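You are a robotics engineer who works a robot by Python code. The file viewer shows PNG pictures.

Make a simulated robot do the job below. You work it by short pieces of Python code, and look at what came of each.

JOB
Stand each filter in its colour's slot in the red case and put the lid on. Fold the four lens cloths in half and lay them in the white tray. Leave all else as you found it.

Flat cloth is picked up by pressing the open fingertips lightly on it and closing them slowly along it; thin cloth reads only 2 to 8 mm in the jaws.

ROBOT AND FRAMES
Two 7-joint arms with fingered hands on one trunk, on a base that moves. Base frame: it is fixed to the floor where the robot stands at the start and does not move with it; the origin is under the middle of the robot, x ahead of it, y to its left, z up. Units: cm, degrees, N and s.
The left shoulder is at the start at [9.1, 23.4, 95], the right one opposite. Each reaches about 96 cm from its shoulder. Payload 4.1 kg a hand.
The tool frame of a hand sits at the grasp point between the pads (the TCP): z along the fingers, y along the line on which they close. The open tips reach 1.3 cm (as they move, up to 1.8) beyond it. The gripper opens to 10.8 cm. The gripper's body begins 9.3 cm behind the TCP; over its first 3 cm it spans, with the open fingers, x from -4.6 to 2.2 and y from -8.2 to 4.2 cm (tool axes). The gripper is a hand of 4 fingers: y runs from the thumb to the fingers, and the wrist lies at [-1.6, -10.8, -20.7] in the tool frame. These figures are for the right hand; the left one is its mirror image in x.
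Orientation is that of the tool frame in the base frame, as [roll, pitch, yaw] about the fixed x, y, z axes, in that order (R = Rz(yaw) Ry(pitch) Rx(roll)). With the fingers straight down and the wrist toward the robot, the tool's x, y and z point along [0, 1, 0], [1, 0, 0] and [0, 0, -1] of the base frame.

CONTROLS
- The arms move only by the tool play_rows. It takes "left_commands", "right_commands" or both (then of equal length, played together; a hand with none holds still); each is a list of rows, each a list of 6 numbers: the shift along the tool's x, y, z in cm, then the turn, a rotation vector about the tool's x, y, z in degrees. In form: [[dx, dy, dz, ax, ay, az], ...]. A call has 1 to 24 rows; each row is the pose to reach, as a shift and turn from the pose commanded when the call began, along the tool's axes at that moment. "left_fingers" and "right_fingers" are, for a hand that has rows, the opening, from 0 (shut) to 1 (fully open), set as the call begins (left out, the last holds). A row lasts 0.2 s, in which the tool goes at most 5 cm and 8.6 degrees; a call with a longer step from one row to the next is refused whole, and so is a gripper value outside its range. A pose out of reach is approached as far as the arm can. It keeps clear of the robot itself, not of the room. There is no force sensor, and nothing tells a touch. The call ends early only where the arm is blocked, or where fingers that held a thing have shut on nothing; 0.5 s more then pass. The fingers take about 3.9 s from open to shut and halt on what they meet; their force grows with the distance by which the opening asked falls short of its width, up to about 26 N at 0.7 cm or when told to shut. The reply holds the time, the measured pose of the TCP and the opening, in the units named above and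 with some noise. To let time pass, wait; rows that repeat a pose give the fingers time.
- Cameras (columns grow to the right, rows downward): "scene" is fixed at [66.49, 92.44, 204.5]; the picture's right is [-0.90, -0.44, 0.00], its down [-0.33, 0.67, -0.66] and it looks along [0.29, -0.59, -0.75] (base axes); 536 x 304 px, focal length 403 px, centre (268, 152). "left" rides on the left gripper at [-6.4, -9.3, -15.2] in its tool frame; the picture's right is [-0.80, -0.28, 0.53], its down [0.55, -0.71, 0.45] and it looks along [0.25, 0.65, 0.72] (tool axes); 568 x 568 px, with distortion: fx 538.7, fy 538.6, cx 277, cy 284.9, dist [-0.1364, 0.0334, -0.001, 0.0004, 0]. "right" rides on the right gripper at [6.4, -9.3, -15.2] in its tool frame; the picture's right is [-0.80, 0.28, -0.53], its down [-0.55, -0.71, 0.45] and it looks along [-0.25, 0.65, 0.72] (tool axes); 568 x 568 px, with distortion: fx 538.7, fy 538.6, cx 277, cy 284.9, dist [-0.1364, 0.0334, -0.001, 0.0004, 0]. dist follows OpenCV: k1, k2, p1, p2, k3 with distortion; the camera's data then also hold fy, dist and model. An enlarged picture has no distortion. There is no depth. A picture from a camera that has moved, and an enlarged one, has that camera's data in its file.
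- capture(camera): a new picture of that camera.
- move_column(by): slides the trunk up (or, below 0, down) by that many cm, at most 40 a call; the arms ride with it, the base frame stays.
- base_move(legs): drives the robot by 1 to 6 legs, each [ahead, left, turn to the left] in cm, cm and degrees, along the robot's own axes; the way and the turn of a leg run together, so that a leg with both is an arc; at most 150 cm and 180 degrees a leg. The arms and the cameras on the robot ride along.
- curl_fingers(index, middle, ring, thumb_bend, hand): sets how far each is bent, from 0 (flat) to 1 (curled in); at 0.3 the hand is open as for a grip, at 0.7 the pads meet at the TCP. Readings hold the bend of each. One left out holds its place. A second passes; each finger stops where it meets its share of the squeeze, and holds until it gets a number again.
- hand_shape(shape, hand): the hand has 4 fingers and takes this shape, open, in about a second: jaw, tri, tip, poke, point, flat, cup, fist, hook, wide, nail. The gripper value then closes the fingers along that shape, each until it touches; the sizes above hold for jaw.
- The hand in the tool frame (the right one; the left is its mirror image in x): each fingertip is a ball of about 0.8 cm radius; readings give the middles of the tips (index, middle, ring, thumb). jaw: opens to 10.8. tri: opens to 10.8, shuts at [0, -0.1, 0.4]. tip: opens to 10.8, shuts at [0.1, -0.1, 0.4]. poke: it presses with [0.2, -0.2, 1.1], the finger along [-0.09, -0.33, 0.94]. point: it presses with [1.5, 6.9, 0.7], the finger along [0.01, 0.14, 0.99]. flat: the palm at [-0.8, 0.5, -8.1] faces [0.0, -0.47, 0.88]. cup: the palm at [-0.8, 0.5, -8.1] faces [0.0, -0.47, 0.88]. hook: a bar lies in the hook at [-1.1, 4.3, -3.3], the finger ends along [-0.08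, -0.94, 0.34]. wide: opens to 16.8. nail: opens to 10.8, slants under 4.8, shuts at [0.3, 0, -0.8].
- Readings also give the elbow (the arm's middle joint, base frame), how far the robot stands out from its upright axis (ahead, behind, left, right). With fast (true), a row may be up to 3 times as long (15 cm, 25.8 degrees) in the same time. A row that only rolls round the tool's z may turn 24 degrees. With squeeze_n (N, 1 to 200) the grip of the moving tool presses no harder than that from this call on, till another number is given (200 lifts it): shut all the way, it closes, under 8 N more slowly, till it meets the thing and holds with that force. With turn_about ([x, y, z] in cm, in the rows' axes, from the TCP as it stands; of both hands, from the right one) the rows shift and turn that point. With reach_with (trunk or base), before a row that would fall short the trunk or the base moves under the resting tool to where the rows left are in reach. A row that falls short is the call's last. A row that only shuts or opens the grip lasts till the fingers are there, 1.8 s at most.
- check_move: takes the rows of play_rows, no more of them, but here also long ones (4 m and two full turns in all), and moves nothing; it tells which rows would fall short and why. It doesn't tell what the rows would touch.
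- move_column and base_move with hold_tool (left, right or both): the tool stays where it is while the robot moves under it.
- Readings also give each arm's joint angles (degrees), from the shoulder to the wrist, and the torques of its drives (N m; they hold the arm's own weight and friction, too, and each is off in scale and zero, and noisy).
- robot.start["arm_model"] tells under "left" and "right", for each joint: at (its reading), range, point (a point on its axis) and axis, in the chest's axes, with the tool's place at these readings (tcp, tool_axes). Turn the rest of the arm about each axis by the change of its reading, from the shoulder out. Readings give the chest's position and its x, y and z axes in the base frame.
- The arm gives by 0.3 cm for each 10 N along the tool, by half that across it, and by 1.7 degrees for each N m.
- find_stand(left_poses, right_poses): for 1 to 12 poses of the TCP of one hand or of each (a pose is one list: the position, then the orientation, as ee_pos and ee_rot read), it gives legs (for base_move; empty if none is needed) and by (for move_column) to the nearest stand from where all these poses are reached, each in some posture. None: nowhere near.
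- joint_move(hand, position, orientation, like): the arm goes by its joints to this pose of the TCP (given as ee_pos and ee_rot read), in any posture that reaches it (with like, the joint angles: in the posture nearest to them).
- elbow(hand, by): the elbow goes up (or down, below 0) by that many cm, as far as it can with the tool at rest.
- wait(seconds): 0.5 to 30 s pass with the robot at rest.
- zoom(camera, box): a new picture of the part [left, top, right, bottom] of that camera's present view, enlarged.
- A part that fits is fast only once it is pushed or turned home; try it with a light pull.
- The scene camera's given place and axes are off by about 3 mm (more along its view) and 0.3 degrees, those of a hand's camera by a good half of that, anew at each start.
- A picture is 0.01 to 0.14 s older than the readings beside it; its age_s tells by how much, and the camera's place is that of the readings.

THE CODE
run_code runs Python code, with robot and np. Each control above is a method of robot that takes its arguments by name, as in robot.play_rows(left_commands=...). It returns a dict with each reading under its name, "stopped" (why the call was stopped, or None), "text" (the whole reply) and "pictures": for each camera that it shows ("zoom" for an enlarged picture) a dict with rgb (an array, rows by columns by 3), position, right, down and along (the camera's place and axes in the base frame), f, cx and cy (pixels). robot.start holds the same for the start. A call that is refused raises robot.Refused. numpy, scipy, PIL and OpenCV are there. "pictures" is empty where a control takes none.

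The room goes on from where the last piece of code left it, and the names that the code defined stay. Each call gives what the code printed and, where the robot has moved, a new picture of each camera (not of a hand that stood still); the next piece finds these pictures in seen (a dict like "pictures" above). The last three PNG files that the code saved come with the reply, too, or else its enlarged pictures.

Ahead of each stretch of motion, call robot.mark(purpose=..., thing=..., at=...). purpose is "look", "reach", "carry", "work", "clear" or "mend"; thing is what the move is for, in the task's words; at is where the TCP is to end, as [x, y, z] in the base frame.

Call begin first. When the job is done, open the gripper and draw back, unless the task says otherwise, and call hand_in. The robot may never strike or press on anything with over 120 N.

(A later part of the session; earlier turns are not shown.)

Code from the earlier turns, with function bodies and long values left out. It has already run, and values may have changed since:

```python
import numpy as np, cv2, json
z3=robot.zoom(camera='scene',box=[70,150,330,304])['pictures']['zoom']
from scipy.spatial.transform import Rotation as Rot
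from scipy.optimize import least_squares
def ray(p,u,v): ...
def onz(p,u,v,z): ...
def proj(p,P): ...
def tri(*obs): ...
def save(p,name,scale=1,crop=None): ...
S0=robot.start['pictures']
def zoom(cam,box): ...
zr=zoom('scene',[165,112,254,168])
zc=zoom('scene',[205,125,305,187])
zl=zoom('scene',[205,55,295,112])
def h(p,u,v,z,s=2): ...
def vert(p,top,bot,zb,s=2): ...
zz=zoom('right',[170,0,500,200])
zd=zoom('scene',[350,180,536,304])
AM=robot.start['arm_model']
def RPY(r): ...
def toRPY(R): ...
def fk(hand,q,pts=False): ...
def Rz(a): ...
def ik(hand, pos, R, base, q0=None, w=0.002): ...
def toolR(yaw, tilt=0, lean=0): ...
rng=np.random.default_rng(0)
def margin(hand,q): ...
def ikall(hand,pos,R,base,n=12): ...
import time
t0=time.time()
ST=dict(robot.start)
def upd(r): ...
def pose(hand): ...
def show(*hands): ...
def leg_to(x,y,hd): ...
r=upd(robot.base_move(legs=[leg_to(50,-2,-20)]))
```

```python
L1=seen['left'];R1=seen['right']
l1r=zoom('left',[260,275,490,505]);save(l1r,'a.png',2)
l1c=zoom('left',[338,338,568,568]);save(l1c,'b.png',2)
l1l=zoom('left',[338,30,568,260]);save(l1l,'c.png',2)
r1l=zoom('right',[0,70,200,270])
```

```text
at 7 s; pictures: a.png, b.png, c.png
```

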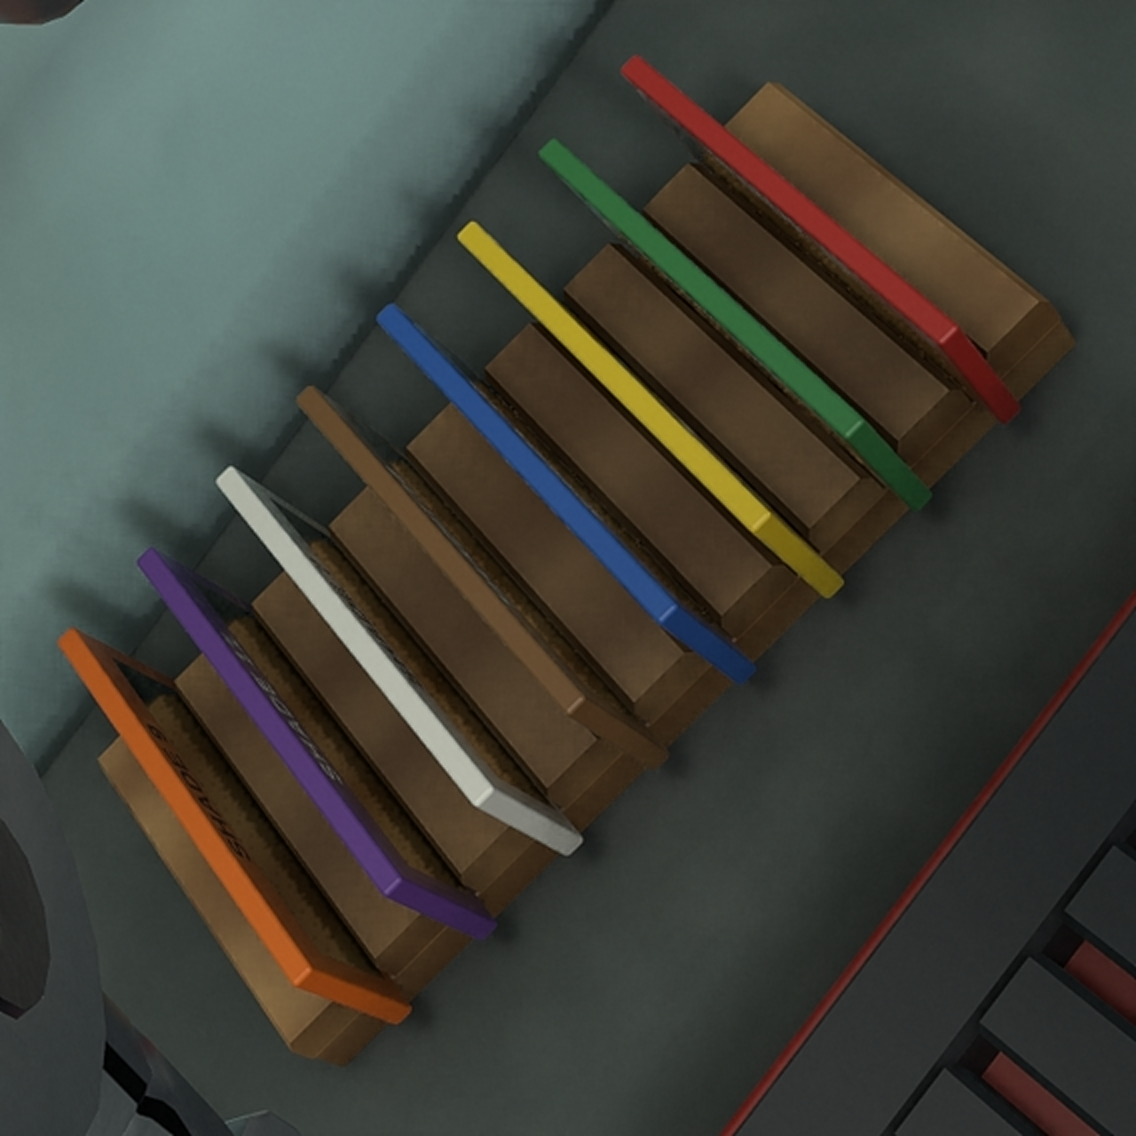

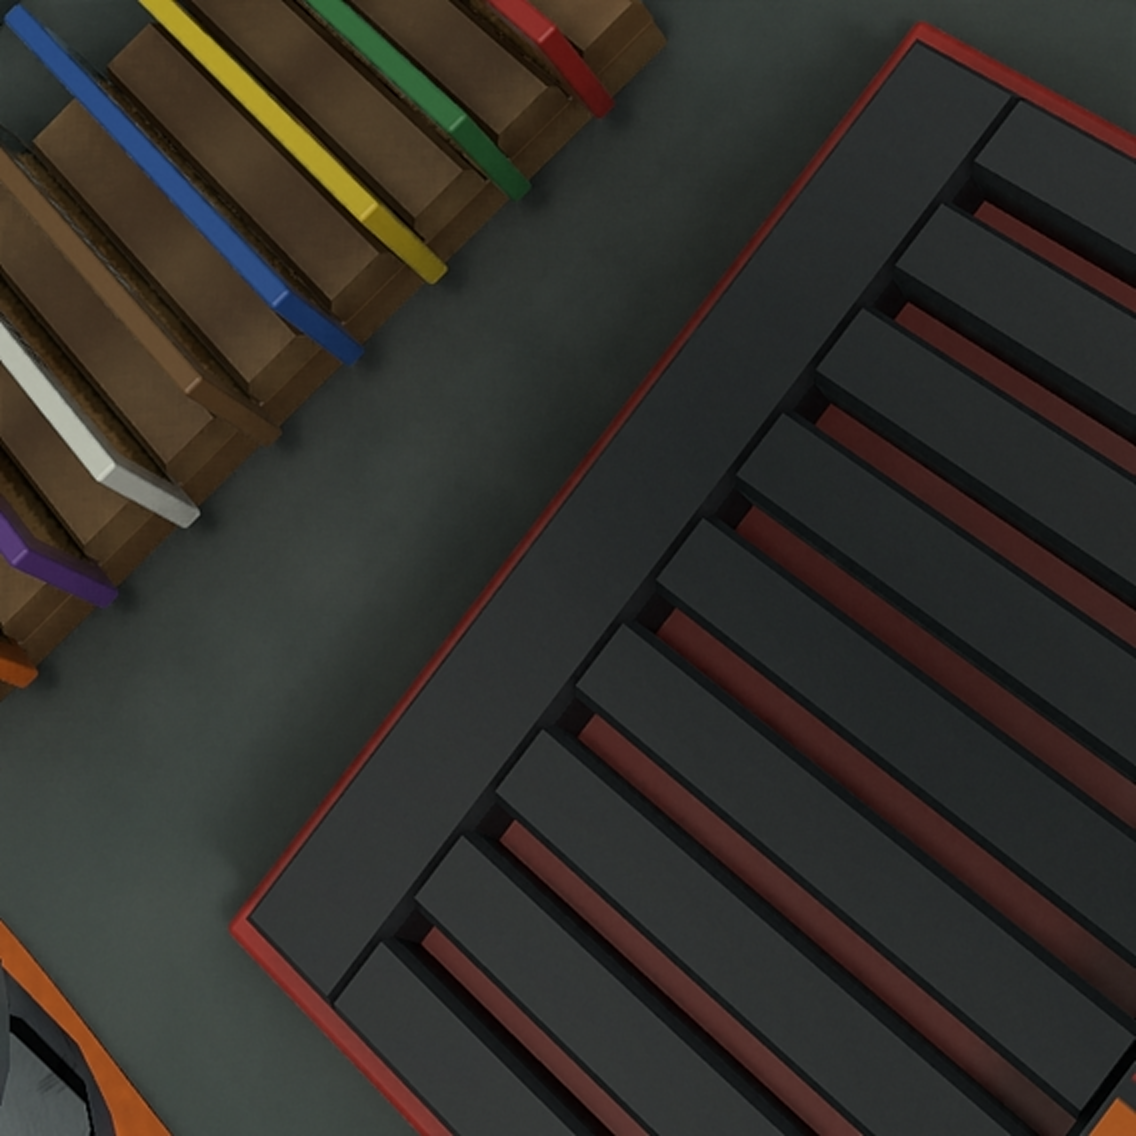

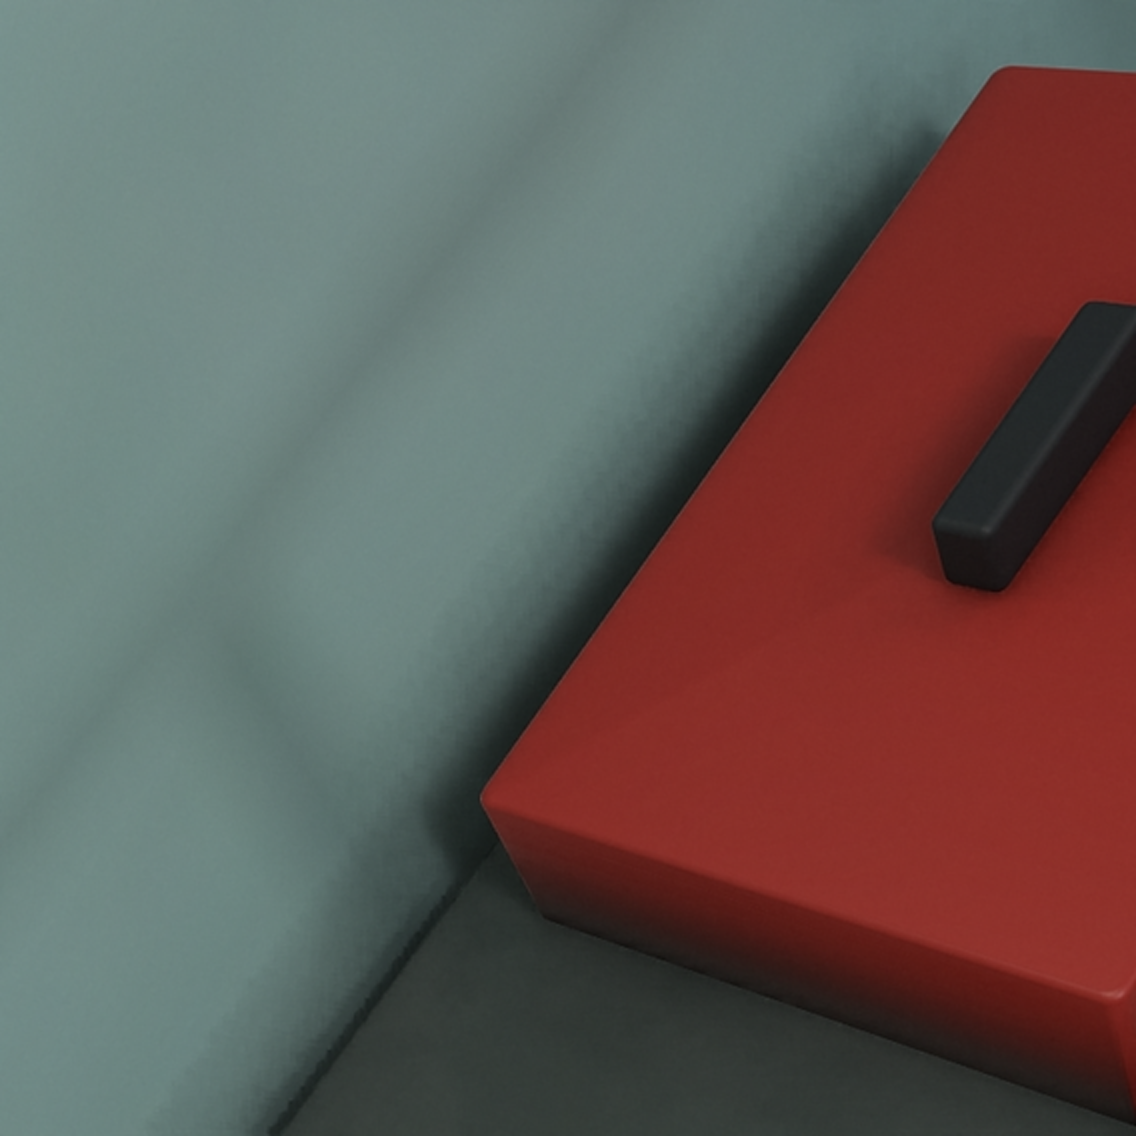

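```python
def o2(p,u,v,s=2): return (p,(u+.5)/s-.5,(v+.5)/s-.5)
tl=dict(orange=[(68,635),(304,980)],purple=[(146,555),(393,887)],white=[(226,473),(484,797)],brown=[(306,392),(575,705)],blue=[(386,310),(667,614)],yellow=[(466,228),(761,521)],green=[(548,146),(853,429)],red=[(630,62),(947,336)])
ts=dict(orange=[(238,334),(485,448)],purple=[(288,285),(533,392)],white=[(336,236),(579,342)],brown=[(384,188),(624,292)],blue=[(431,141),(670,242)],yellow=[(476,95),(715,195)],green=[(521,50),(758,147)],red=[(566,6),(801,101)])
for n in tl:
    A,ea=tri(o2(l1r,*tl[n][0]),o2(zr,*ts[n][0]));B,eb=tri(o2(l1r,*tl[n][1]),o2(zr,*ts[n][1]))
    print(n,A,B,ea,eb,(A+B)/2,np.linalg.norm(A-B).round(2),np.degrees(np.arctan2(*(A-B)[[1,0]])).round(1))
print('filter bottom',tri(o2(l1r,405,1015),o2(zr,498,545)),tri(o2(l1r,1014,415),o2(zr,808,201)))
print('rack bottom',tri(o2(l1r,345,1066),o2(zr,444,604)))
print('case',tri(o2(l1c,249,917),o2(zc,233,402)),tri(o2(l1c,233,928),o2(zc,209,448)))
for a in [(385,940),(415,898),(466,835),(496,792),(545,729),(576,686),(626,623),(657,580),(706,518),(737,475),(786,413),(817,371),(865,309),(896,266),(945,204),(975,162)]:
    print(h(l1c,*a,88.5),end=' ')
print()
print(h(l1c,1075,1110,88.5),h(l1c,1135,1040,88.5),h(l1c,249,917,88.5),h(l1c,917,41,88.5))
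print('thick',np.linalg.norm(h(l1r,751,529,91.7)-h(l1r,771,513,91.7)))
print('lid',tri(o2(l1l,481,798),o2(zl,215,389)),tri(o2(l1l,545,917),o2(zl,229,495)),tri(o2(l1l,1122,997),o2(zl,603,478)),tri(o2(l1l,1000,64),o2(zl,445,43)))
print('handle',tri(o2(l1l,932,528),o2(zl,471,251)),tri(o2(l1l,992,535),o2(zl,502,256)),tri(o2(l1l,1085,301),o2(zl,531,154)))
```

```text
orange [142.47  13.04  91.66] [131.79  13.93  91.75] [0.59, 0.59] [0.62, 0.62] [137.13  13.48  91.71] 10.72 -4.7
purple [142.22  10.28  91.68] [131.57  11.1   91.9 ] [0.61, 0.61] [0.6, 0.6] [136.9   10.69  91.79] 10.68 -4.4
white [142.04   7.48  91.65] [131.38   8.34  91.84] [0.6, 0.6] [0.59, 0.59] [136.71   7.91  91.75] 10.69 -4.6
brown [141.79   4.7   91.68] [131.21   5.56  91.81] [0.6, 0.6] [0.58, 0.58] [136.5    5.13  91.75] 10.62 -4.7
blue [141.55   1.92  91.72] [130.94   2.79  91.9 ] [0.61, 0.61] [0.58, 0.58] [136.24   2.36  91.81] 10.65 -4.7
yellow [141.33  -0.84  91.74] [130.72  -0.01  91.83] [0.6, 0.6] [0.59, 0.59] [136.03  -0.42  91.78] 10.64 -4.4
green [141.09  -3.61  91.75] [130.48  -2.75  91.91] [0.58, 0.58] [0.57, 0.57] [135.78  -3.18  91.83] 10.64 -4.6
red [140.84  -6.39  91.77] [130.24  -5.51  91.93] [0.6, 0.6] [0.57, 0.57] [135.54  -5.95  91.85] 10.63 -4.8
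filter bottom (array([132.  ,  13.94,  86.44]), [0.62, 0.62]) (array([130.44,  -5.67,  86.41]), [0.57, 0.57])
rack bottom (array([132.99,  16.17,  85.04]), [0.58, 0.58])
case (array([124.2 ,  13.4 ,  87.64]), [0.59, 0.59]) (array([124.98,  14.32,  85.46]), [0.63, 0.63])
[122.18  11.48  88.5 ] [122.27  10.42  88.5 ] [122.33   8.72  88.5 ] [122.43   7.64  88.5 ] [122.51   5.97  88.5 ] [122.6    4.87  88.5 ] [122.67   3.18  88.5 ] [122.76   2.07  88.5 ] [122.83   0.41  88.5 ] [122.92  -0.71  88.5 ] [122.99  -2.38  88.5 ] [123.07  -3.48  88.5 ] [123.15  -5.14  88.5 ] [123.25  -6.26  88.5 ] [123.32  -7.94  88.5 ] [123.41  -9.04  88.5 ] 
[111.75   4.28  88.5 ] [111.76   2.63  88.5 ] [124.53  13.35  88.5 ] [125.93 -10.57  88.5 ]
thick 0.5468805638259676
lid (array([145.23, -19.97,  91.06]), [0.55, 0.55]) (array([145.22, -20.02,  85.26]), [0.55, 0.55]) (array([128.93, -22.44,  90.37]), [0.55, 0.55]) (array([147.5 , -43.96,  91.82]), [0.52, 0.52])
handle (array([138.57, -29.72,  93.42]), [0.52, 0.52]) (array([137.35, -30.15,  93.23]), [0.49, 0.49]) (array([139.22, -36.25,  93.73]), [0.55, 0.55])
at 7 s; pictures: none, as the robot has not moved
```

```python
from scipy.spatial.transform import Slerp
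CMD={}
def sync(hand): CMD[hand]=pose(hand)
def dense(start,wps,r=2.0):
    # polyline of poses with rounded corners; wps: (pos,R[,v[,r]])
    P=[np.array(start[0],float)]+[np.array(w[0],float) for w in wps]
    Rs=Rot.from_matrix([start[1]]+[w[1] for w in wps]);n=len(P)
    sl=Slerp(np.arange(n),Rs)
    L=[max(np.linalg.norm(P[i+1]-P[i]),1e-6) for i in range(n-1)]
    def lin(s):
        i=min(int(s),n-2);return P[i]+(P[i+1]-P[i])*(s-i)
    ss=np.linspace(0,n-1,(n-1)*200+1);pts=np.array([lin(s) for s in ss]);su=ss.copy()
    for k in range(1,n-1):
        rk=wps[k-1][3] if len(wps[k-1])>3 else r
        a=min(rk/L[k-1],0.49);b=min(rk/L[k],0.49)
        if rk<=0: continue
        A=lin(k-a);B=lin(k+b)
        for j,s in enumerate(ss):
            if k-a<s<k+b:
                t=(s-(k-a))/(a+b);pts[j]=(1-t)**2*A+2*t*(1-t)*P[k]+t*t*B;su[j]=(1-t)**2*(k-a)+2*t*(1-t)*k+t*t*(k+b)
    v=np.array([(wps[min(int(s),n-2)][2] if len(wps[min(int(s),n-2)])>2 else 4.0) for s in ss])
    return pts,sl(np.clip(su,0,n-1)),v
def timing(tracks,wmax=7.5,acc=1.3,n=None):
    m=len(tracks[0][0]);dt=np.zeros(m-1);ds=np.zeros(m-1)
    for pts,Rs,v in tracks:
        d=np.linalg.norm(np.diff(pts,axis=0),axis=1);a=np.degrees((Rs[:-1].inv()*Rs[1:]).magnitude())
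        e=np.maximum(d,a*4.0/wmax);ds=np.maximum(ds,e);dt=np.maximum(dt,np.maximum(d/v[1:],a/wmax))
    ds+=1e-9;vl=ds/np.maximum(dt,1e-9);vl=np.minimum(vl,4.6)
    V=np.r_[0.0,np.minimum(vl[:-1],vl[1:]),0.0]
    for i in range(1,m): V[i]=min(V[i],np.sqrt(V[i-1]**2+2*acc*ds[i-1]))
    for i in range(m-2,-1,-1): V[i]=min(V[i],np.sqrt(V[i+1]**2+2*acc*ds[i]))
    T=np.r_[0,np.cumsum(2*ds/np.maximum(V[:-1]+V[1:],1e-6))]
    N=max(int(np.ceil(T[-1])),n or 1)
    return np.interp(np.linspace(0,T[-1],N+1)[1:],T,np.arange(m))
def samp(tr,idx):
    pts,Rs,v=tr;m=len(pts);sl=Slerp(np.arange(m),Rs)
    return [(np.array([np.interp(i,np.arange(m),pts[:,k]) for k in range(3)]),sl(min(i,m-1)).as_matrix()) for i in idx]
def rel(c,ps): return [[*map(float,c[1].T@(p-c[0])),*map(float,np.degrees(Rot.from_matrix(c[1].T@R).as_rotvec()))] for p,R in ps]
def go(left=None,right=None,lf=None,rf=None,r=2.0,n=None,check=False,hold=0,**kw):
    W={k:v for k,v in (('left',left),('right',right)) if v is not None}
    tr={k:dense(CMD[k],v,r) for k,v in W.items()}
    idx=timing(list(tr.values()),n=n);ps={k:samp(t,idx) for k,t in tr.items()}
    for k in ps: ps[k]+= [ps[k][-1]]*hold
    N=len(idx)+hold
    if check:
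        sel=np.unique(np.linspace(0,N-1,min(N,24)).round().astype(int))
        rr=robot.check_move(**{k+'_commands':rel(CMD[k],[ps[k][i] for i in sel]) for k in ps});print(N,'rows;',rr['text']);return rr
    nch=int(np.ceil(N/24));cuts=np.linspace(0,N,nch+1).round().astype(int)
    for a,b in zip(cuts[:-1],cuts[1:]):
        args={k+'_commands':rel(CMD[k],ps[k][a:b]) for k in ps}
        if a==0:
            if lf is not None: args['left_fingers']=float(lf)
            if rf is not None: args['right_fingers']=float(rf)
        rr=upd(robot.play_rows(**args,**kw))
        for k in ps: CMD[k]=ps[k][b-1]
        if rr.get('stopped'):
            print(rr['text'])
            for k in ps: sync(k)
            return rr
    return rr
def err(hand):
    p,R=pose(hand);return p-CMD[hand][0],np.degrees(Rot.from_matrix(R@CMD[hand][1].T).as_rotvec())
robot.mark(purpose='reach',thing='filters',at=[124,12,110])
r=upd(robot.hand_shape(shape='tri',hand='left'));show('left');sync('left')
wp=[([122,12,110],toolR(35,4))]
go(left=wp,check=True)
r=go(left=wp,lf=0.13,n=16);show('left');print(err('left'),ST['left_bend'])
```

```text
left [117.29, 4.07, 127.84] [-179.9, 0.0, 69.9] gap 10.55 tips [[-0.91, 6.02, 0.38], [1.02, 6.21, 0.4], [2.72, -0.73, -5.68], [0.76, -6.1, 0.24]] q [75.0, 63.0, -22.4, 113.8, 75.0, -112.9, 54.8] el [101.6, 32.4, 123.7]
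t 8.3 base [50.35, -1.86, -20.0] chest [50.59, -2.33, 118.41]
9 rows; every row is in reach
left fingertips at the last pose, as now bent (base frame): [[124.6, 6.5, 109.6], [126.3, 7.5, 109.7], [123.3, 14.0, 115.9], [119.0, 17.4, 109.9]]
left [121.93, 12.05, 110.05] [180.0, -3.7, 35.2] gap 1.55 tips [[-0.89, 1.55, 0.44], [0.93, 1.46, 0.44], [2.69, -0.79, -5.9], [0.06, -1.59, 0.26]] q [46.0, 77.4, -21.2, 113.0, 85.9, -75.9, 7.5] el [93.7, 44.1, 117.4]
t 12.6 base [50.36, -1.86, -20.0] chest [50.59, -2.27, 118.39]
(array([-0.07,  0.05,  0.05]), array([-0.17,  0.25,  0.2 ])) [0.65, 0.65, 0.95, 0.64]
at 13 s; pictures: scene, left
```

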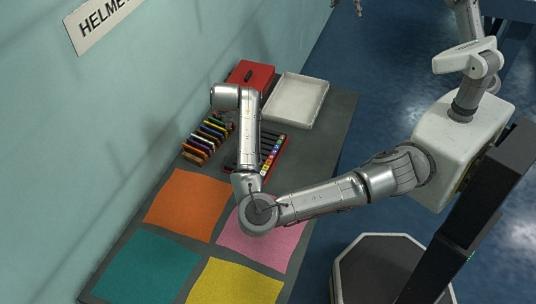

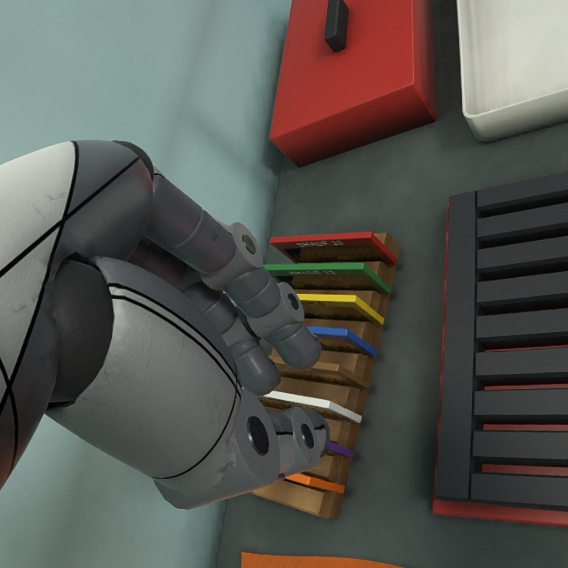

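```python
L2=seen['left'];P2=pose('left');tips2=np.array(ST['left_fingertips'])
l2f=zoom('left',[190,215,450,475]);
l2r=zoom('left',[190,220,500,530]);l2c=zoom('left',[400,160,568,328]);l2d=zoom('left',[400,370,568,538]);l2l=zoom('left',[260,0,460,200])
im=cv2.resize(l2f['rgb'],None,fx=2,fy=2,interpolation=cv2.INTER_CUBIC)
for t in tips2:
    X=P2[0]+P2[1]@t;u,v=proj(l2f,X)[0];d=np.linalg.norm(X-l2f['position'])
    cv2.circle(im,(int(2*u),int(2*v)),int(2*0.8/d*l2f['f']),(255,0,0),1);cv2.circle(im,(int(2*u),int(2*v)),2,(255,0,0),-1)
save(im,'a.png');save(l2r,'b.png',2)
zs=zoom('scene',[185,80,274,150]);save(zs,'c.png',2)
```

```text
at 13 s; pictures: a.png, b.png, c.png
```

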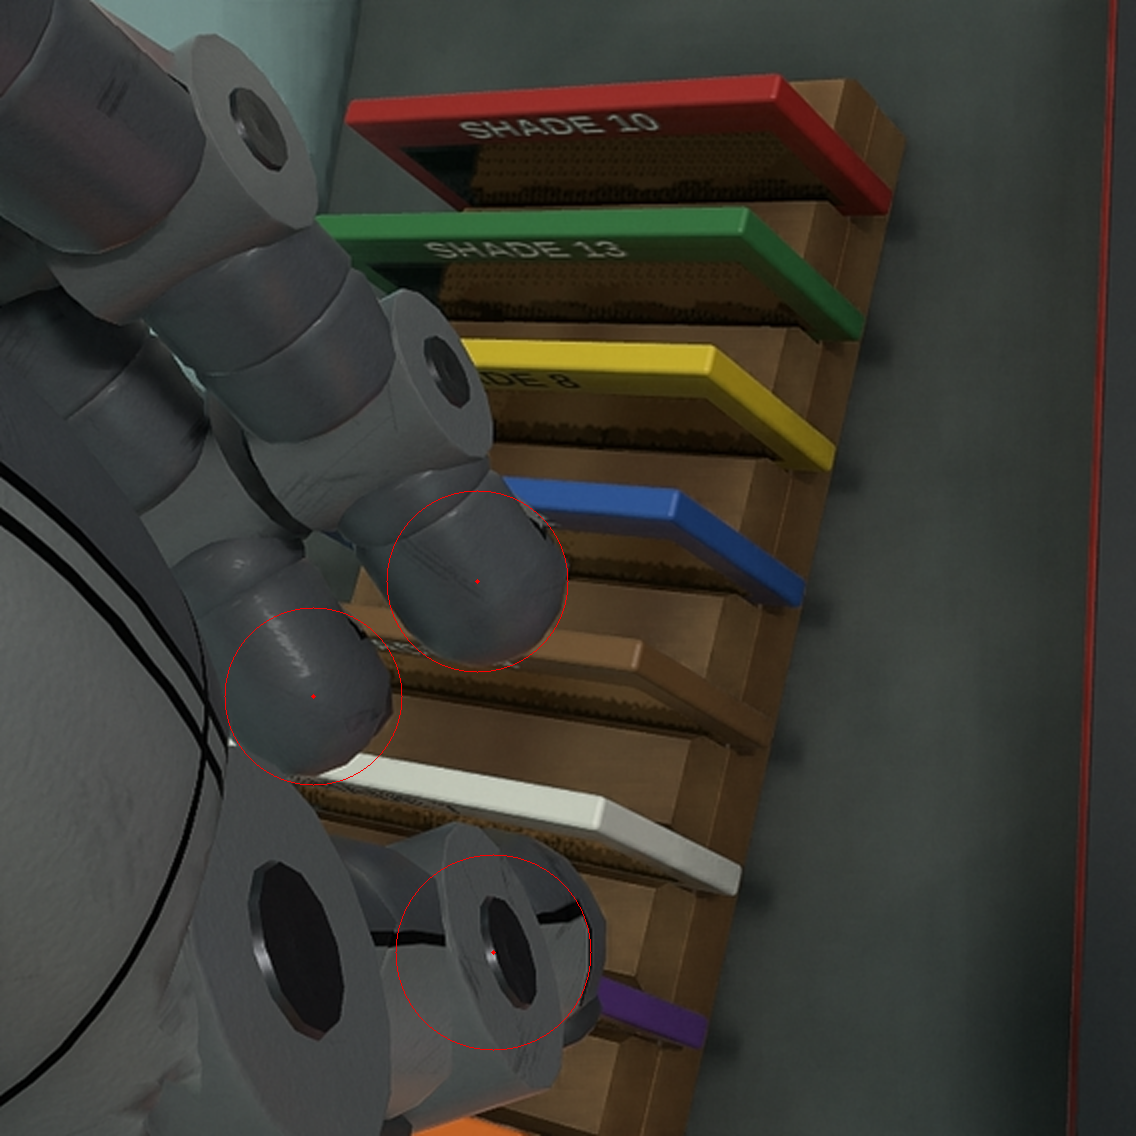

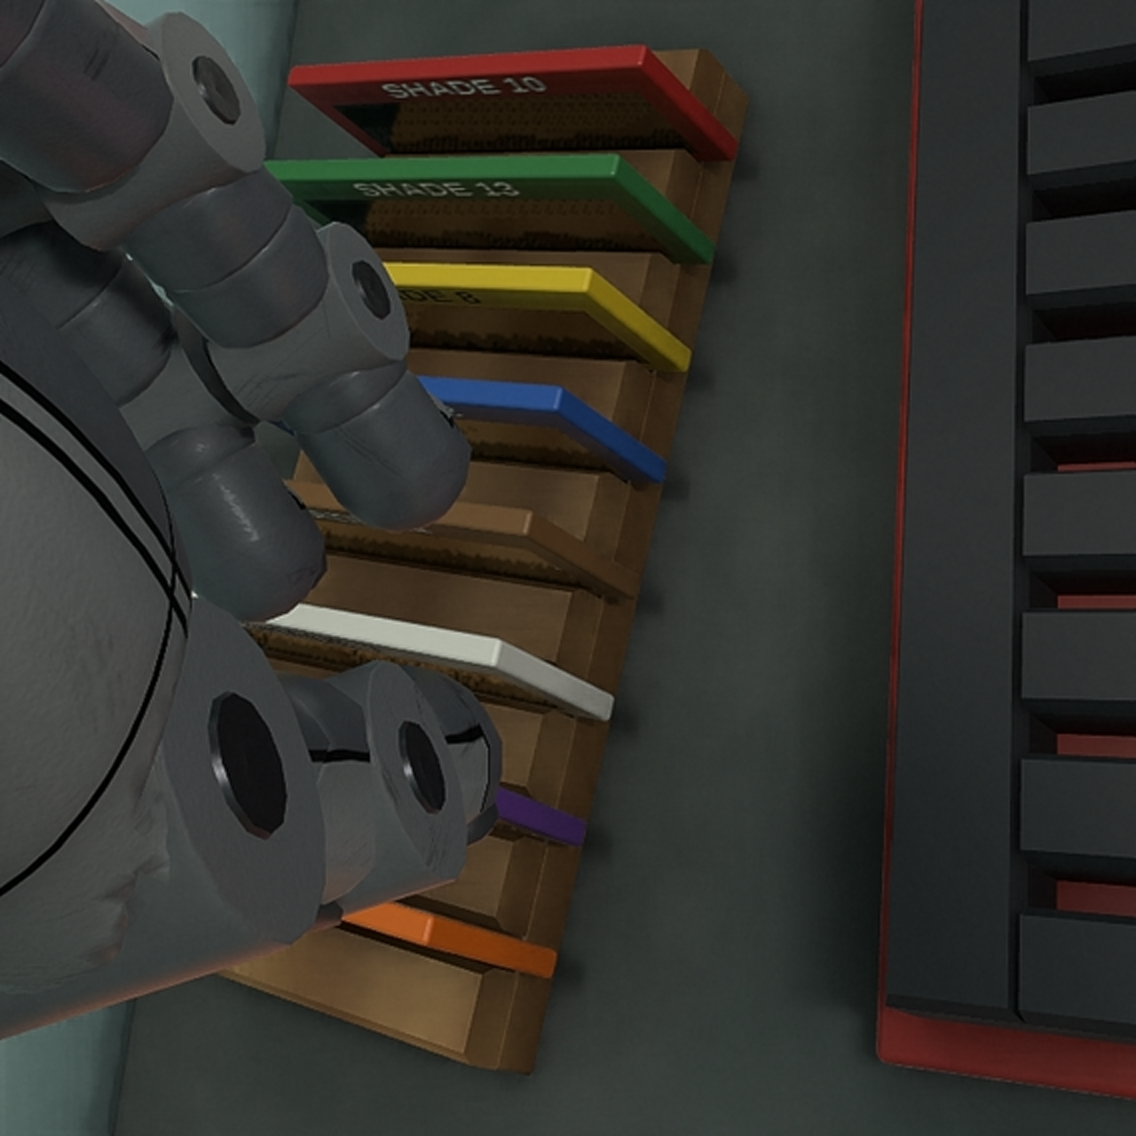

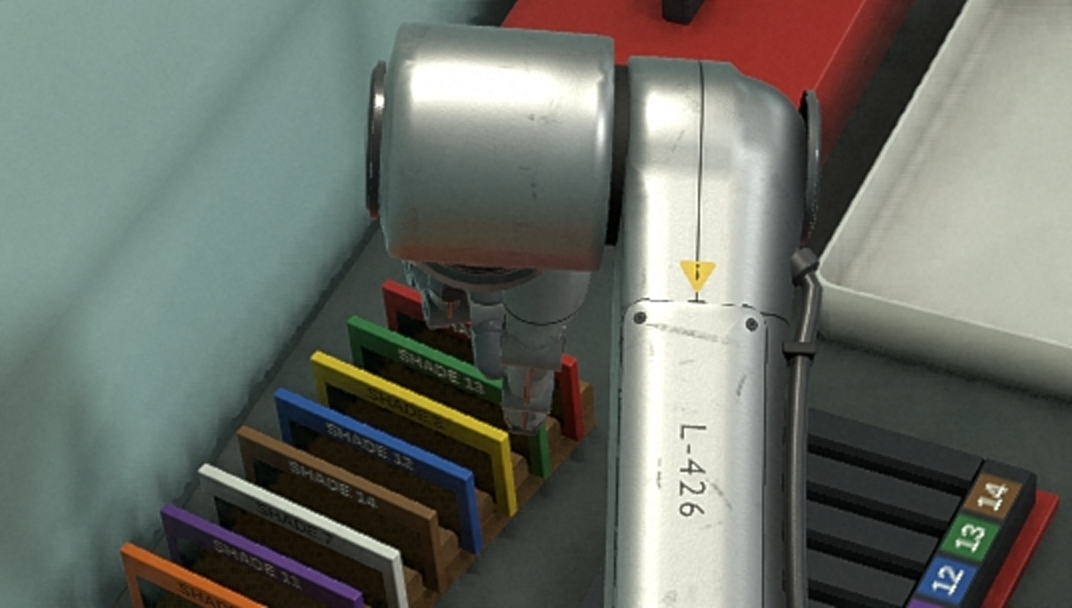

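```python
def ontool(ob,P,axis,val):
    o,d=ray(*ob);o=P[1].T@(o-P[0]);d=P[1].T@d;return o+d*(val-o[axis])/d[axis]
for nm,uv,xs in [('idx DIP',(450,372),(-1.65,-1.8,-1.95)),('idx PIP',(260,128),(-1.8,-2,-2.2)),('th IP',(510,953),(-0.8,-1.0,-1.2)),('th MCP',(298,948),(-1,-1.3,-1.6))]:
    print(nm,[ontool(o2(l2f,*uv),P2,0,x) for x in xs])
save(l2c,'a.png',2);save(l2d,'b.png',2);save(l2l,'c.png',2)
```

```text
idx DIP [array([-1.65,  3.04, -0.34]), array([-1.8 ,  2.65, -0.81]), array([-1.95,  2.26, -1.28])]
idx PIP [array([-1.8 ,  4.14, -2.98]), array([-2.  ,  3.56, -3.51]), array([-2.2 ,  2.98, -4.05])]
th IP [array([-0.8 , -2.54, -1.53]), array([-1.  , -2.78, -2.02]), array([-1.2 , -3.02, -2.51])]
th MCP [array([-1.  , -3.53, -4.9 ]), array([-1.3 , -3.85, -5.48]), array([-1.6 , -4.17, -6.06])]
at 13 s; pictures: a.png, b.png, c.png
```

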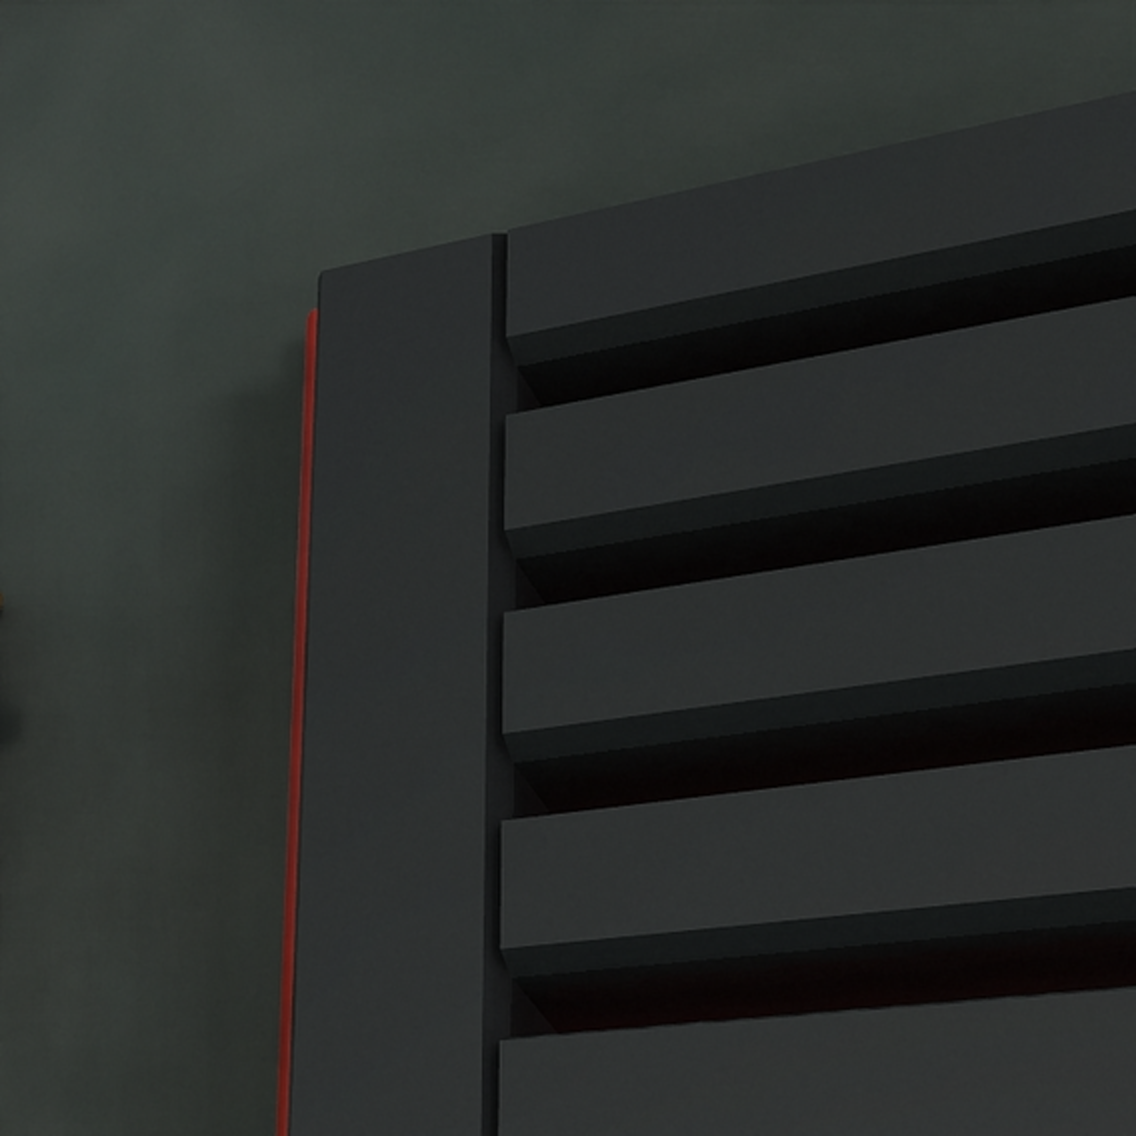

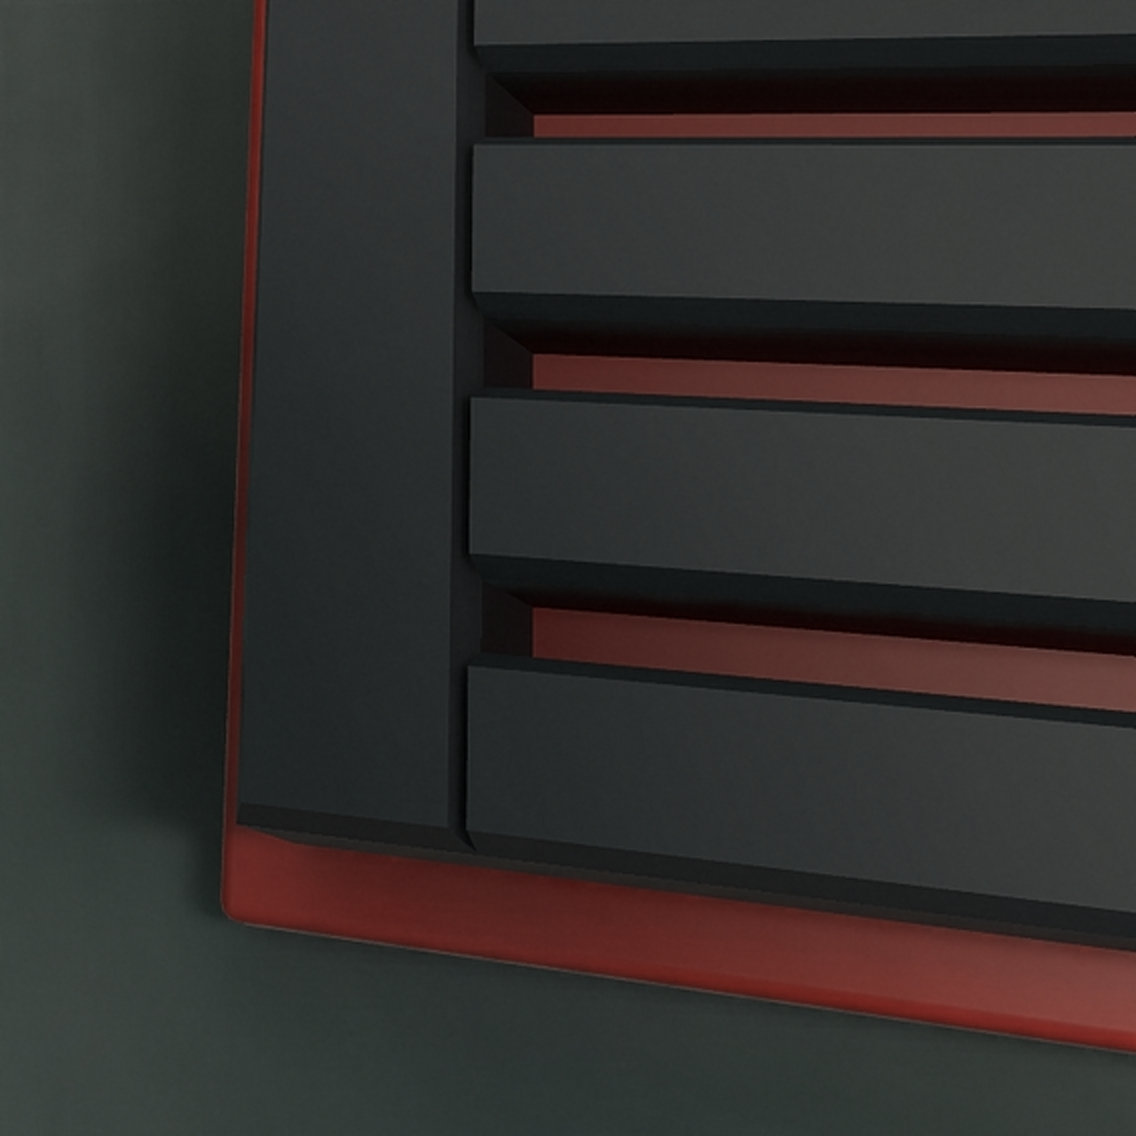

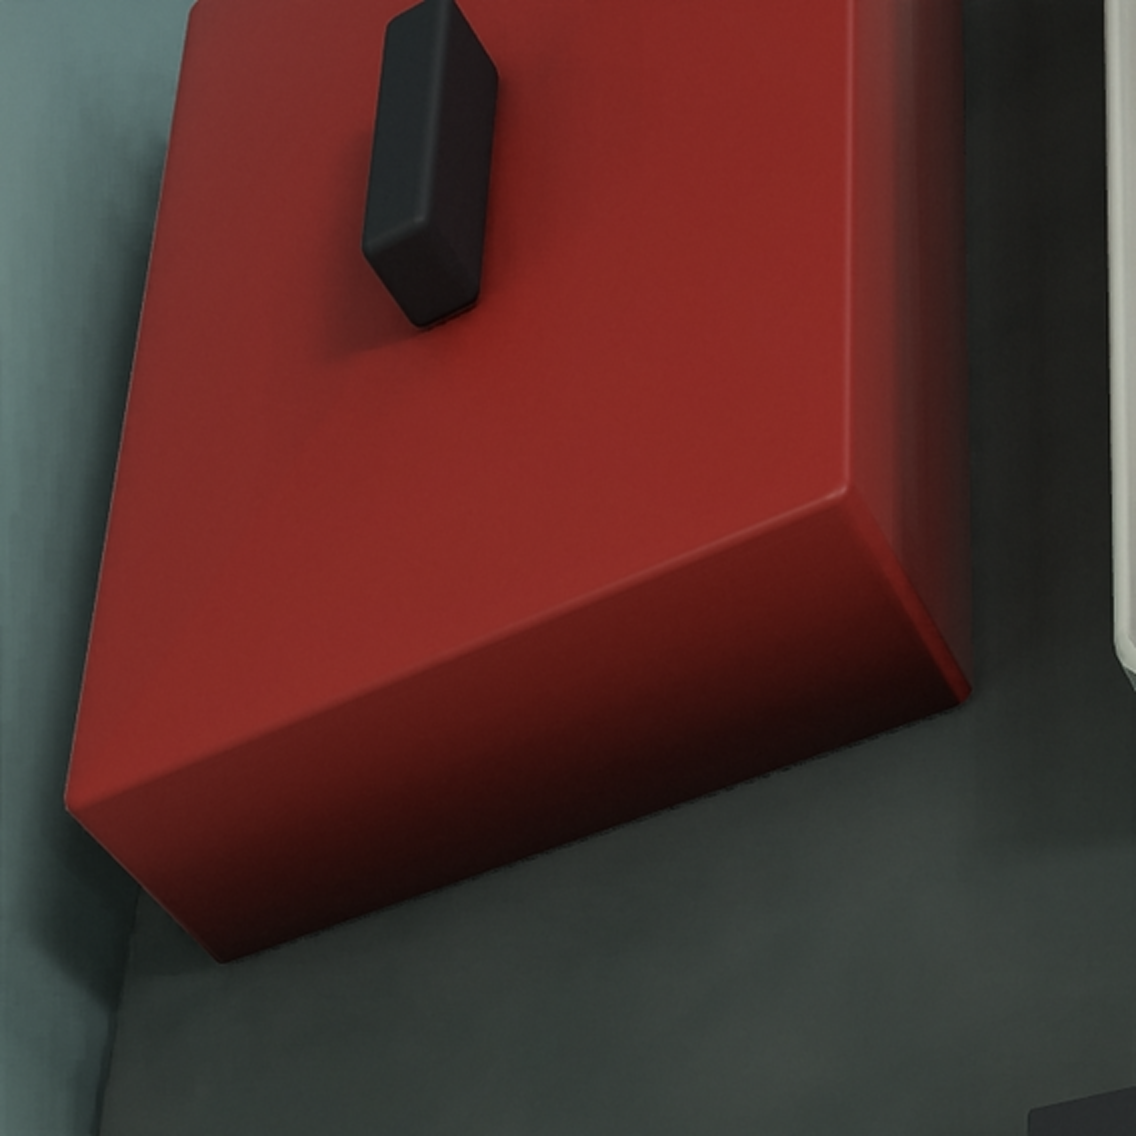

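```python
OBS=[]
def ob(name,cam,view,p,u,v,s=2,sig=1.0): OBS.append((name,cam,view,p,(u+.5)/s-.5,(v+.5)/s-.5,sig))
for n in tl:
    ob(n+'F','left','L1',l1r,*tl[n][0],sig=1.5);ob(n+'N','left','L1',l1r,*tl[n][1]);ob(n+'F','scene','S',zr,*ts[n][0],sig=1.5);ob(n+'N','scene','S',zr,*ts[n][1],sig=1.5)
for n,uv in dict(redN=(643,54),redF=(291,73),greenN=(616,164),yellowN=(590,278),blueN=(561,399),brownN=(531,522),whiteN=(498,654),orangeN=(430,930),redB=(735,152),orangeB=(555,964),rackB=(532,1075)).items(): ob(n,'left','L2',l2r,*uv)
ob('orangeB','left','L1',l1r,405,1015);ob('redB','left','L1',l1r,1014,415);ob('rackB','left','L1',l1r,345,1066)
ob('orangeB','scene','S',zr,498,545,sig=1.5);ob('redB','scene','S',zr,808,201,sig=1.5);ob('rackB','scene','S',zr,444,604,sig=1.5)
for i,a in enumerate([(385,940),(415,898),(466,835),(496,792),(545,729),(576,686),(626,623),(657,580),(706,518),(737,475),(786,413),(817,371),(865,309),(896,266),(945,204),(975,162)]):
    if i not in (6,7): ob('s%d'%i,'left','L1',l1c,*a)
for i,a in zip(range(6),[(468,666),(470,554),(471,397),(472,292),(473,144),(475,45)]): ob('s%d'%i,'left','L2',l2d,*a)
for i,a in zip(range(8,16),[(499,1039),(501,949),(502,820),(503,733),(504,611),(505,529),(506,414),(507,337)]): ob('s%d'%i,'left','L2',l2c,*a)
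ob('bFL','left','L1',l1c,249,917);ob('bFL','left','L2',l2d,239,802);ob('bFR','left','L1',l1c,917,41);ob('bFR','left','L2',l2c,321,272);ob('bFL','scene','S',zc,238,398,sig=2)
ob('lidFL','left','L1',l1l,481,798,sig=2);ob('lidFL','left','L2',l2l,65,803,sig=2);ob('lidFL','scene','S',zl,215,389,sig=2)
ob('lidNL','left','L1',l1l,1122,997,sig=2);ob('lidNL','left','L2',l2l,848,488,sig=2);ob('lidNL','scene','S',zl,603,478,sig=2)
ob('lidFLb','left','L1',l1l,545,917,sig=2);ob('lidFLb','left','L2',l2l,222,965,sig=2);ob('lidFLb','scene','S',zl,229,495,sig=2)
ob('lidNLb','left','L2',l2l,968,700,sig=2);ob('lidNLb','scene','S',zl,605,583,sig=2)
ob('lidNL','right','R0',zz,645,37,sig=2);ob('lidNR','right','R0',zz,1088,405,sig=2);ob('lidNR','scene','S',zl,805,119,sig=2);ob('lidFR','scene','S',zl,445,43,sig=2);ob('lidFR','left','L1',l1l,1000,64,sig=2);ob('lidFR','right','R0',zz,1066,215,sig=2)
ob('lidNR','right','R1',R1,104,231,s=1,sig=1);ob('lidFR','right','R1',R1,111,122,s=1,sig=1)
for n,a,b in [('p1',(490,124),(417,124)),('p2',(365,75),(318,19)),('p3',(299,185),(159,148)),('o1',(286,184),(153,143)),('o2',(154,142),(122,75)),('o3',(340,70),(298,11))]:
    ob(n,'scene','S',z3,*a,s=1);ob(n,'left','L0',S0['left'],*b,s=1)
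def corr(p,c):
    A=np.array([p['right'],p['down'],p['along']],float).T
    U,_,Vt=np.linalg.svd(A);A=U@Vt
    A2=A@Rot.from_rotvec(np.radians(c[3:])).as_matrix();q=dict(p)
    q['position']=np.array(p['position'])+A@c[:3];q['right'],q['down'],q['along']=A2.T;return q
CAL={c:np.zeros(6) for c in('scene','left','right')};VC={};PT={}
def BA(verbose=True,extra=None):
    names=sorted({o[0] for o in OBS});names=[n for n in names if len({o[2] for o in OBS if o[0]==n})>1]
    obs=[o for o in OBS if o[0] in names];views=sorted({o[2] for o in obs if o[2]!='S'});cams=['scene','left','right']
    X0=np.array([tri(*[(o[3],o[4],o[5]) for o in obs if o[0]==n])[0] for n in names])
    groups={}
    for o in obs: groups.setdefault(id(o[3]),[]).append(o)
    G=[(g[0][3],cams.index(g[0][1]),views.index(g[0][2]) if g[0][2]!='S' else None,[names.index(o[0]) for o in g],np.array([[o[4],o[5]] for o in g]),np.array([o[6] for o in g])) for g in groups.values()]
    nv=len(views)
    def f(x):
        C=x[:18].reshape(3,6);V=x[18:18+6*nv].reshape(nv,6);X=x[18+6*nv:].reshape(-1,3);r=[]
        for p,ci,vi,ii,uv,sg in G:
            q=corr(p,C[ci]+(V[vi] if vi is not None else 0));r.append(((proj(q,X[ii])-uv)/sg[:,None]).ravel())
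        r+= [C[0]/[.3,.3,.5,.3,.3,.3],C[1]/.17,C[2]/.17,(V/[.07,.07,.07,.1,.1,.1]).ravel()]
        if extra: r.append(extra(C,dict(zip(names,X))))
        return np.concatenate(r)
    s=least_squares(f,np.r_[np.zeros(18+6*nv),X0.ravel()],loss='soft_l1',f_scale=2)
    x=s.x
    for i,c in enumerate(cams): CAL[c]=x[6*i:6*i+6]
    VC.update(dict(zip(views,x[18:18+6*nv].reshape(nv,6))));PT.update(dict(zip(names,x[18+6*nv:].reshape(-1,3))))
    if verbose: print('rms',np.sqrt(np.mean(s.fun**2)),CAL,VC)
# fingertip circles as a check on the left camera
tipobs=[(l2f,P2[0]+P2[1]@tips2[0],(477,576)),(l2f,P2[0]+P2[1]@tips2[1],(305,689))]
def extra(C,X):
    r=[(proj(corr(p,C[1]),W)[0]-np.array(uv)/2)/4 for p,W,uv in tipobs]
    z=np.array([X[k][2] for k in ('p1','p2','p3','o1','o2','o3','rackB','lidFLb','lidNLb')]);r.append((z-z.mean())/0.15)
    z=np.array([X[k][2] for k in X if k[0]=='s' or k in('bFL','bFR')]);r.append((z-z.mean())/0.05)
    z=np.array([X[k+e][2] for k in tl for e in 'FN']);r.append((z-z.mean())/0.05)
    return np.concatenate(r)
BA(extra=extra)
for k in PT: print(k,PT[k])
```

```text
rms 0.38379200017631804 {'scene': array([-0.15,  0.07, -0.06,  0.09, -0.37,  0.36]), 'left': array([ 0.06, -0.  ,  0.1 , -0.22, -0.08, -0.06]), 'right': array([ 0.09,  0.03, -0.11,  0.02,  0.24,  0.07])} {'L0': array([ 0.  ,  0.01,  0.01, -0.03,  0.02, -0.02]), 'L1': array([ 0.01, -0.01,  0.04, -0.01, -0.06, -0.01]), 'L2': array([ 0.  , -0.  , -0.03, -0.03,  0.01,  0.01]), 'R0': array([ 0.02, -0.  , -0.02,  0.03,  0.09,  0.03]), 'R1': array([-0.01,  0.01, -0.  , -0.02, -0.02, -0.01])}
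bFL [124.63  13.57  87.96]
bFR [126.13 -10.46  87.93]
blueF [142.23   2.14  91.66]
blueN [131.6    3.02  91.67]
brownF [142.45   4.93  91.66]
brownN [131.82   5.79  91.67]
greenF [141.79  -3.42  91.66]
greenN [131.17  -2.57  91.68]
lidFL [146.11 -19.96  90.77]
lidFLb [146.08 -19.92  84.96]
lidFR [149.03 -44.86  90.67]
lidNL [129.51 -22.17  90.46]
lidNLb [129.42 -21.88  84.98]
lidNR [132.38 -46.84  90.53]
o1 [113.9   42.68  85.03]
o2 [138.97  45.67  84.96]
o3 [117.21  18.04  84.97]
orangeB [132.59  14.2   86.45]
orangeF [143.11  13.31  91.66]
orangeN [132.44  14.19  91.68]
p1 [87.54 16.76 84.94]
p2 [112.48  16.95  84.96]
p3 [111.82  41.95  85.05]
purpleF [142.89  10.54  91.66]
purpleN [132.27  11.37  91.69]
rackB [133.58  16.49  84.98]
redB [131.02  -5.41  86.46]
redF [141.56  -6.24  91.67]
redN [130.94  -5.35  91.69]
s0 [122.32  11.77  87.93]
s1 [122.38  10.63  87.95]
s10 [123.18  -2.25  87.95]
s11 [123.25  -3.38  87.96]
s12 [123.35  -5.04  87.96]
s13 [123.42  -6.18  87.96]
s14 [123.52  -7.85  87.95]
s15 [123.6   -8.97  87.96]
s2 [122.48   8.96  87.94]
s3 [122.56   7.83  87.95]
s4 [122.66   6.16  87.95]
s5 [122.73   5.02  87.96]
s8 [123.01   0.55  87.95]
s9 [123.08  -0.58  87.95]
whiteF [142.68   7.73  91.66]
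whiteN [132.04   8.61  91.67]
yellowF [142.03  -0.63  91.66]
yellowN [131.37   0.2   91.67]
at 13 s; pictures: none, as the robot has not moved
```

```python
ZT=85.0
def cc(p,cam,view=None): return corr(p,CAL[cam]+(VC[view] if view in VC else 0))
c1=cc(l1c,'left','L1');c2=cc(l2d,'left','L2');cs=cc(zc,'scene')
for a,b in [((431,927),(533,607)),((513,821),(533,354)),((594,715),(534,116))]: print('floor',tri(o2(c1,*a),o2(c2,*b)))
sm=np.array([(PT['s%d'%(2*i)]+PT['s%d'%(2*i+1)])/2 for i in (0,1,2,4,5,6,7)]);ii=np.array([0,1,2,4,5,6,7])
cf=np.polyfit(ii,sm[:,:2],1);print(cf,np.linalg.norm(cf[0]));cyaw=np.degrees(np.arctan2(cf[0][0],-cf[0][1]));print('case yaw',cyaw)
Rc=Rz(cyaw);O=np.r_[cf[1],87.95]
def loc(X): return Rc.T@(X-O)
print('near div ends',loc(h(c1,1075,1110,87.95)),loc(h(c1,1135,1040,87.95)))
print('rail far edge',loc(h(c2,449,825,87.95)),loc(h(c2,457,10,87.95)))
print('block',loc(PT['bFL']),loc(PT['bFR']),[loc(h(cs,*uv,87.95)) for uv in [(238,398),(619,519),(849,92),(559,505),(562,507),(790,78),(793,78),(294,413)]])
print('floor end',loc(tri(o2(c1,431,927),o2(c2,533,607))[0]))
FC={n:(PT[n+'F']+PT[n+'N'])/2 for n in tl}
for n in tl: d=PT[n+'F']-PT[n+'N'];print(n,FC[n],np.linalg.norm(d).round(2),np.degrees(np.arctan2(d[1],d[0])).round(2))
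d=FC['orange']-FC['red'];print(np.degrees(np.arctan2(-d[0],d[1])),np.linalg.norm(d)/7)
print('wall', [h(cc(l1r,'left','L1'),*uv,85) for uv in [(610,0),(40,775)]])
```

```text
floor (array([122.03,  10.97,  86.94]), [0.03, 0.03])
floor (array([122.31,   8.18,  86.54]), [0.02, 0.02])
floor (array([122.58,   5.35,  86.19]), [0.01, 0.01])
[[  0.17  -2.8 ]
 [122.35  11.2 ]] 2.8072504077099083
case yaw 3.532659106679398
near div ends [-10.94  -6.13   0.  ] [-11.03  -7.79   0.  ]
rail far edge [0.18 2.19 0.  ] [ 0.21 -6.61  0.  ]
block [2.43 2.23 0.01] [  2.44 -21.85  -0.02] [array([2.36, 2.27, 0.  ]), array([-13.44,   2.16,   0.  ]), array([-13.55, -21.73,  -0.  ]), array([-11.1 ,   2.39,  -0.  ]), array([-11.25,   2.44,   0.  ]), array([-11.02, -21.57,   0.  ]), array([-11.13, -21.61,   0.  ]), array([0.04, 2.13, 0.  ])]
floor end [-0.33 -0.21 -1.01]
orange [137.78  13.75  91.67] 10.7 -4.72
purple [137.58  10.95  91.68] 10.65 -4.47
white [137.36   8.17  91.66] 10.68 -4.76
brown [137.14   5.36  91.67] 10.66 -4.62
blue [136.92   2.58  91.67] 10.67 -4.72
yellow [136.7   -0.22  91.67] 10.69 -4.45
green [136.48  -2.99  91.67] 10.65 -4.56
red [136.25  -5.8   91.68] 10.66 -4.79
-4.4558803440565224 2.801524424056079
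wall [array([147.96,  -8.29,  85.  ]), array([145.51,  17.94,  85.  ])]
at 13 s; pictures: none, as the robot has not moved
```

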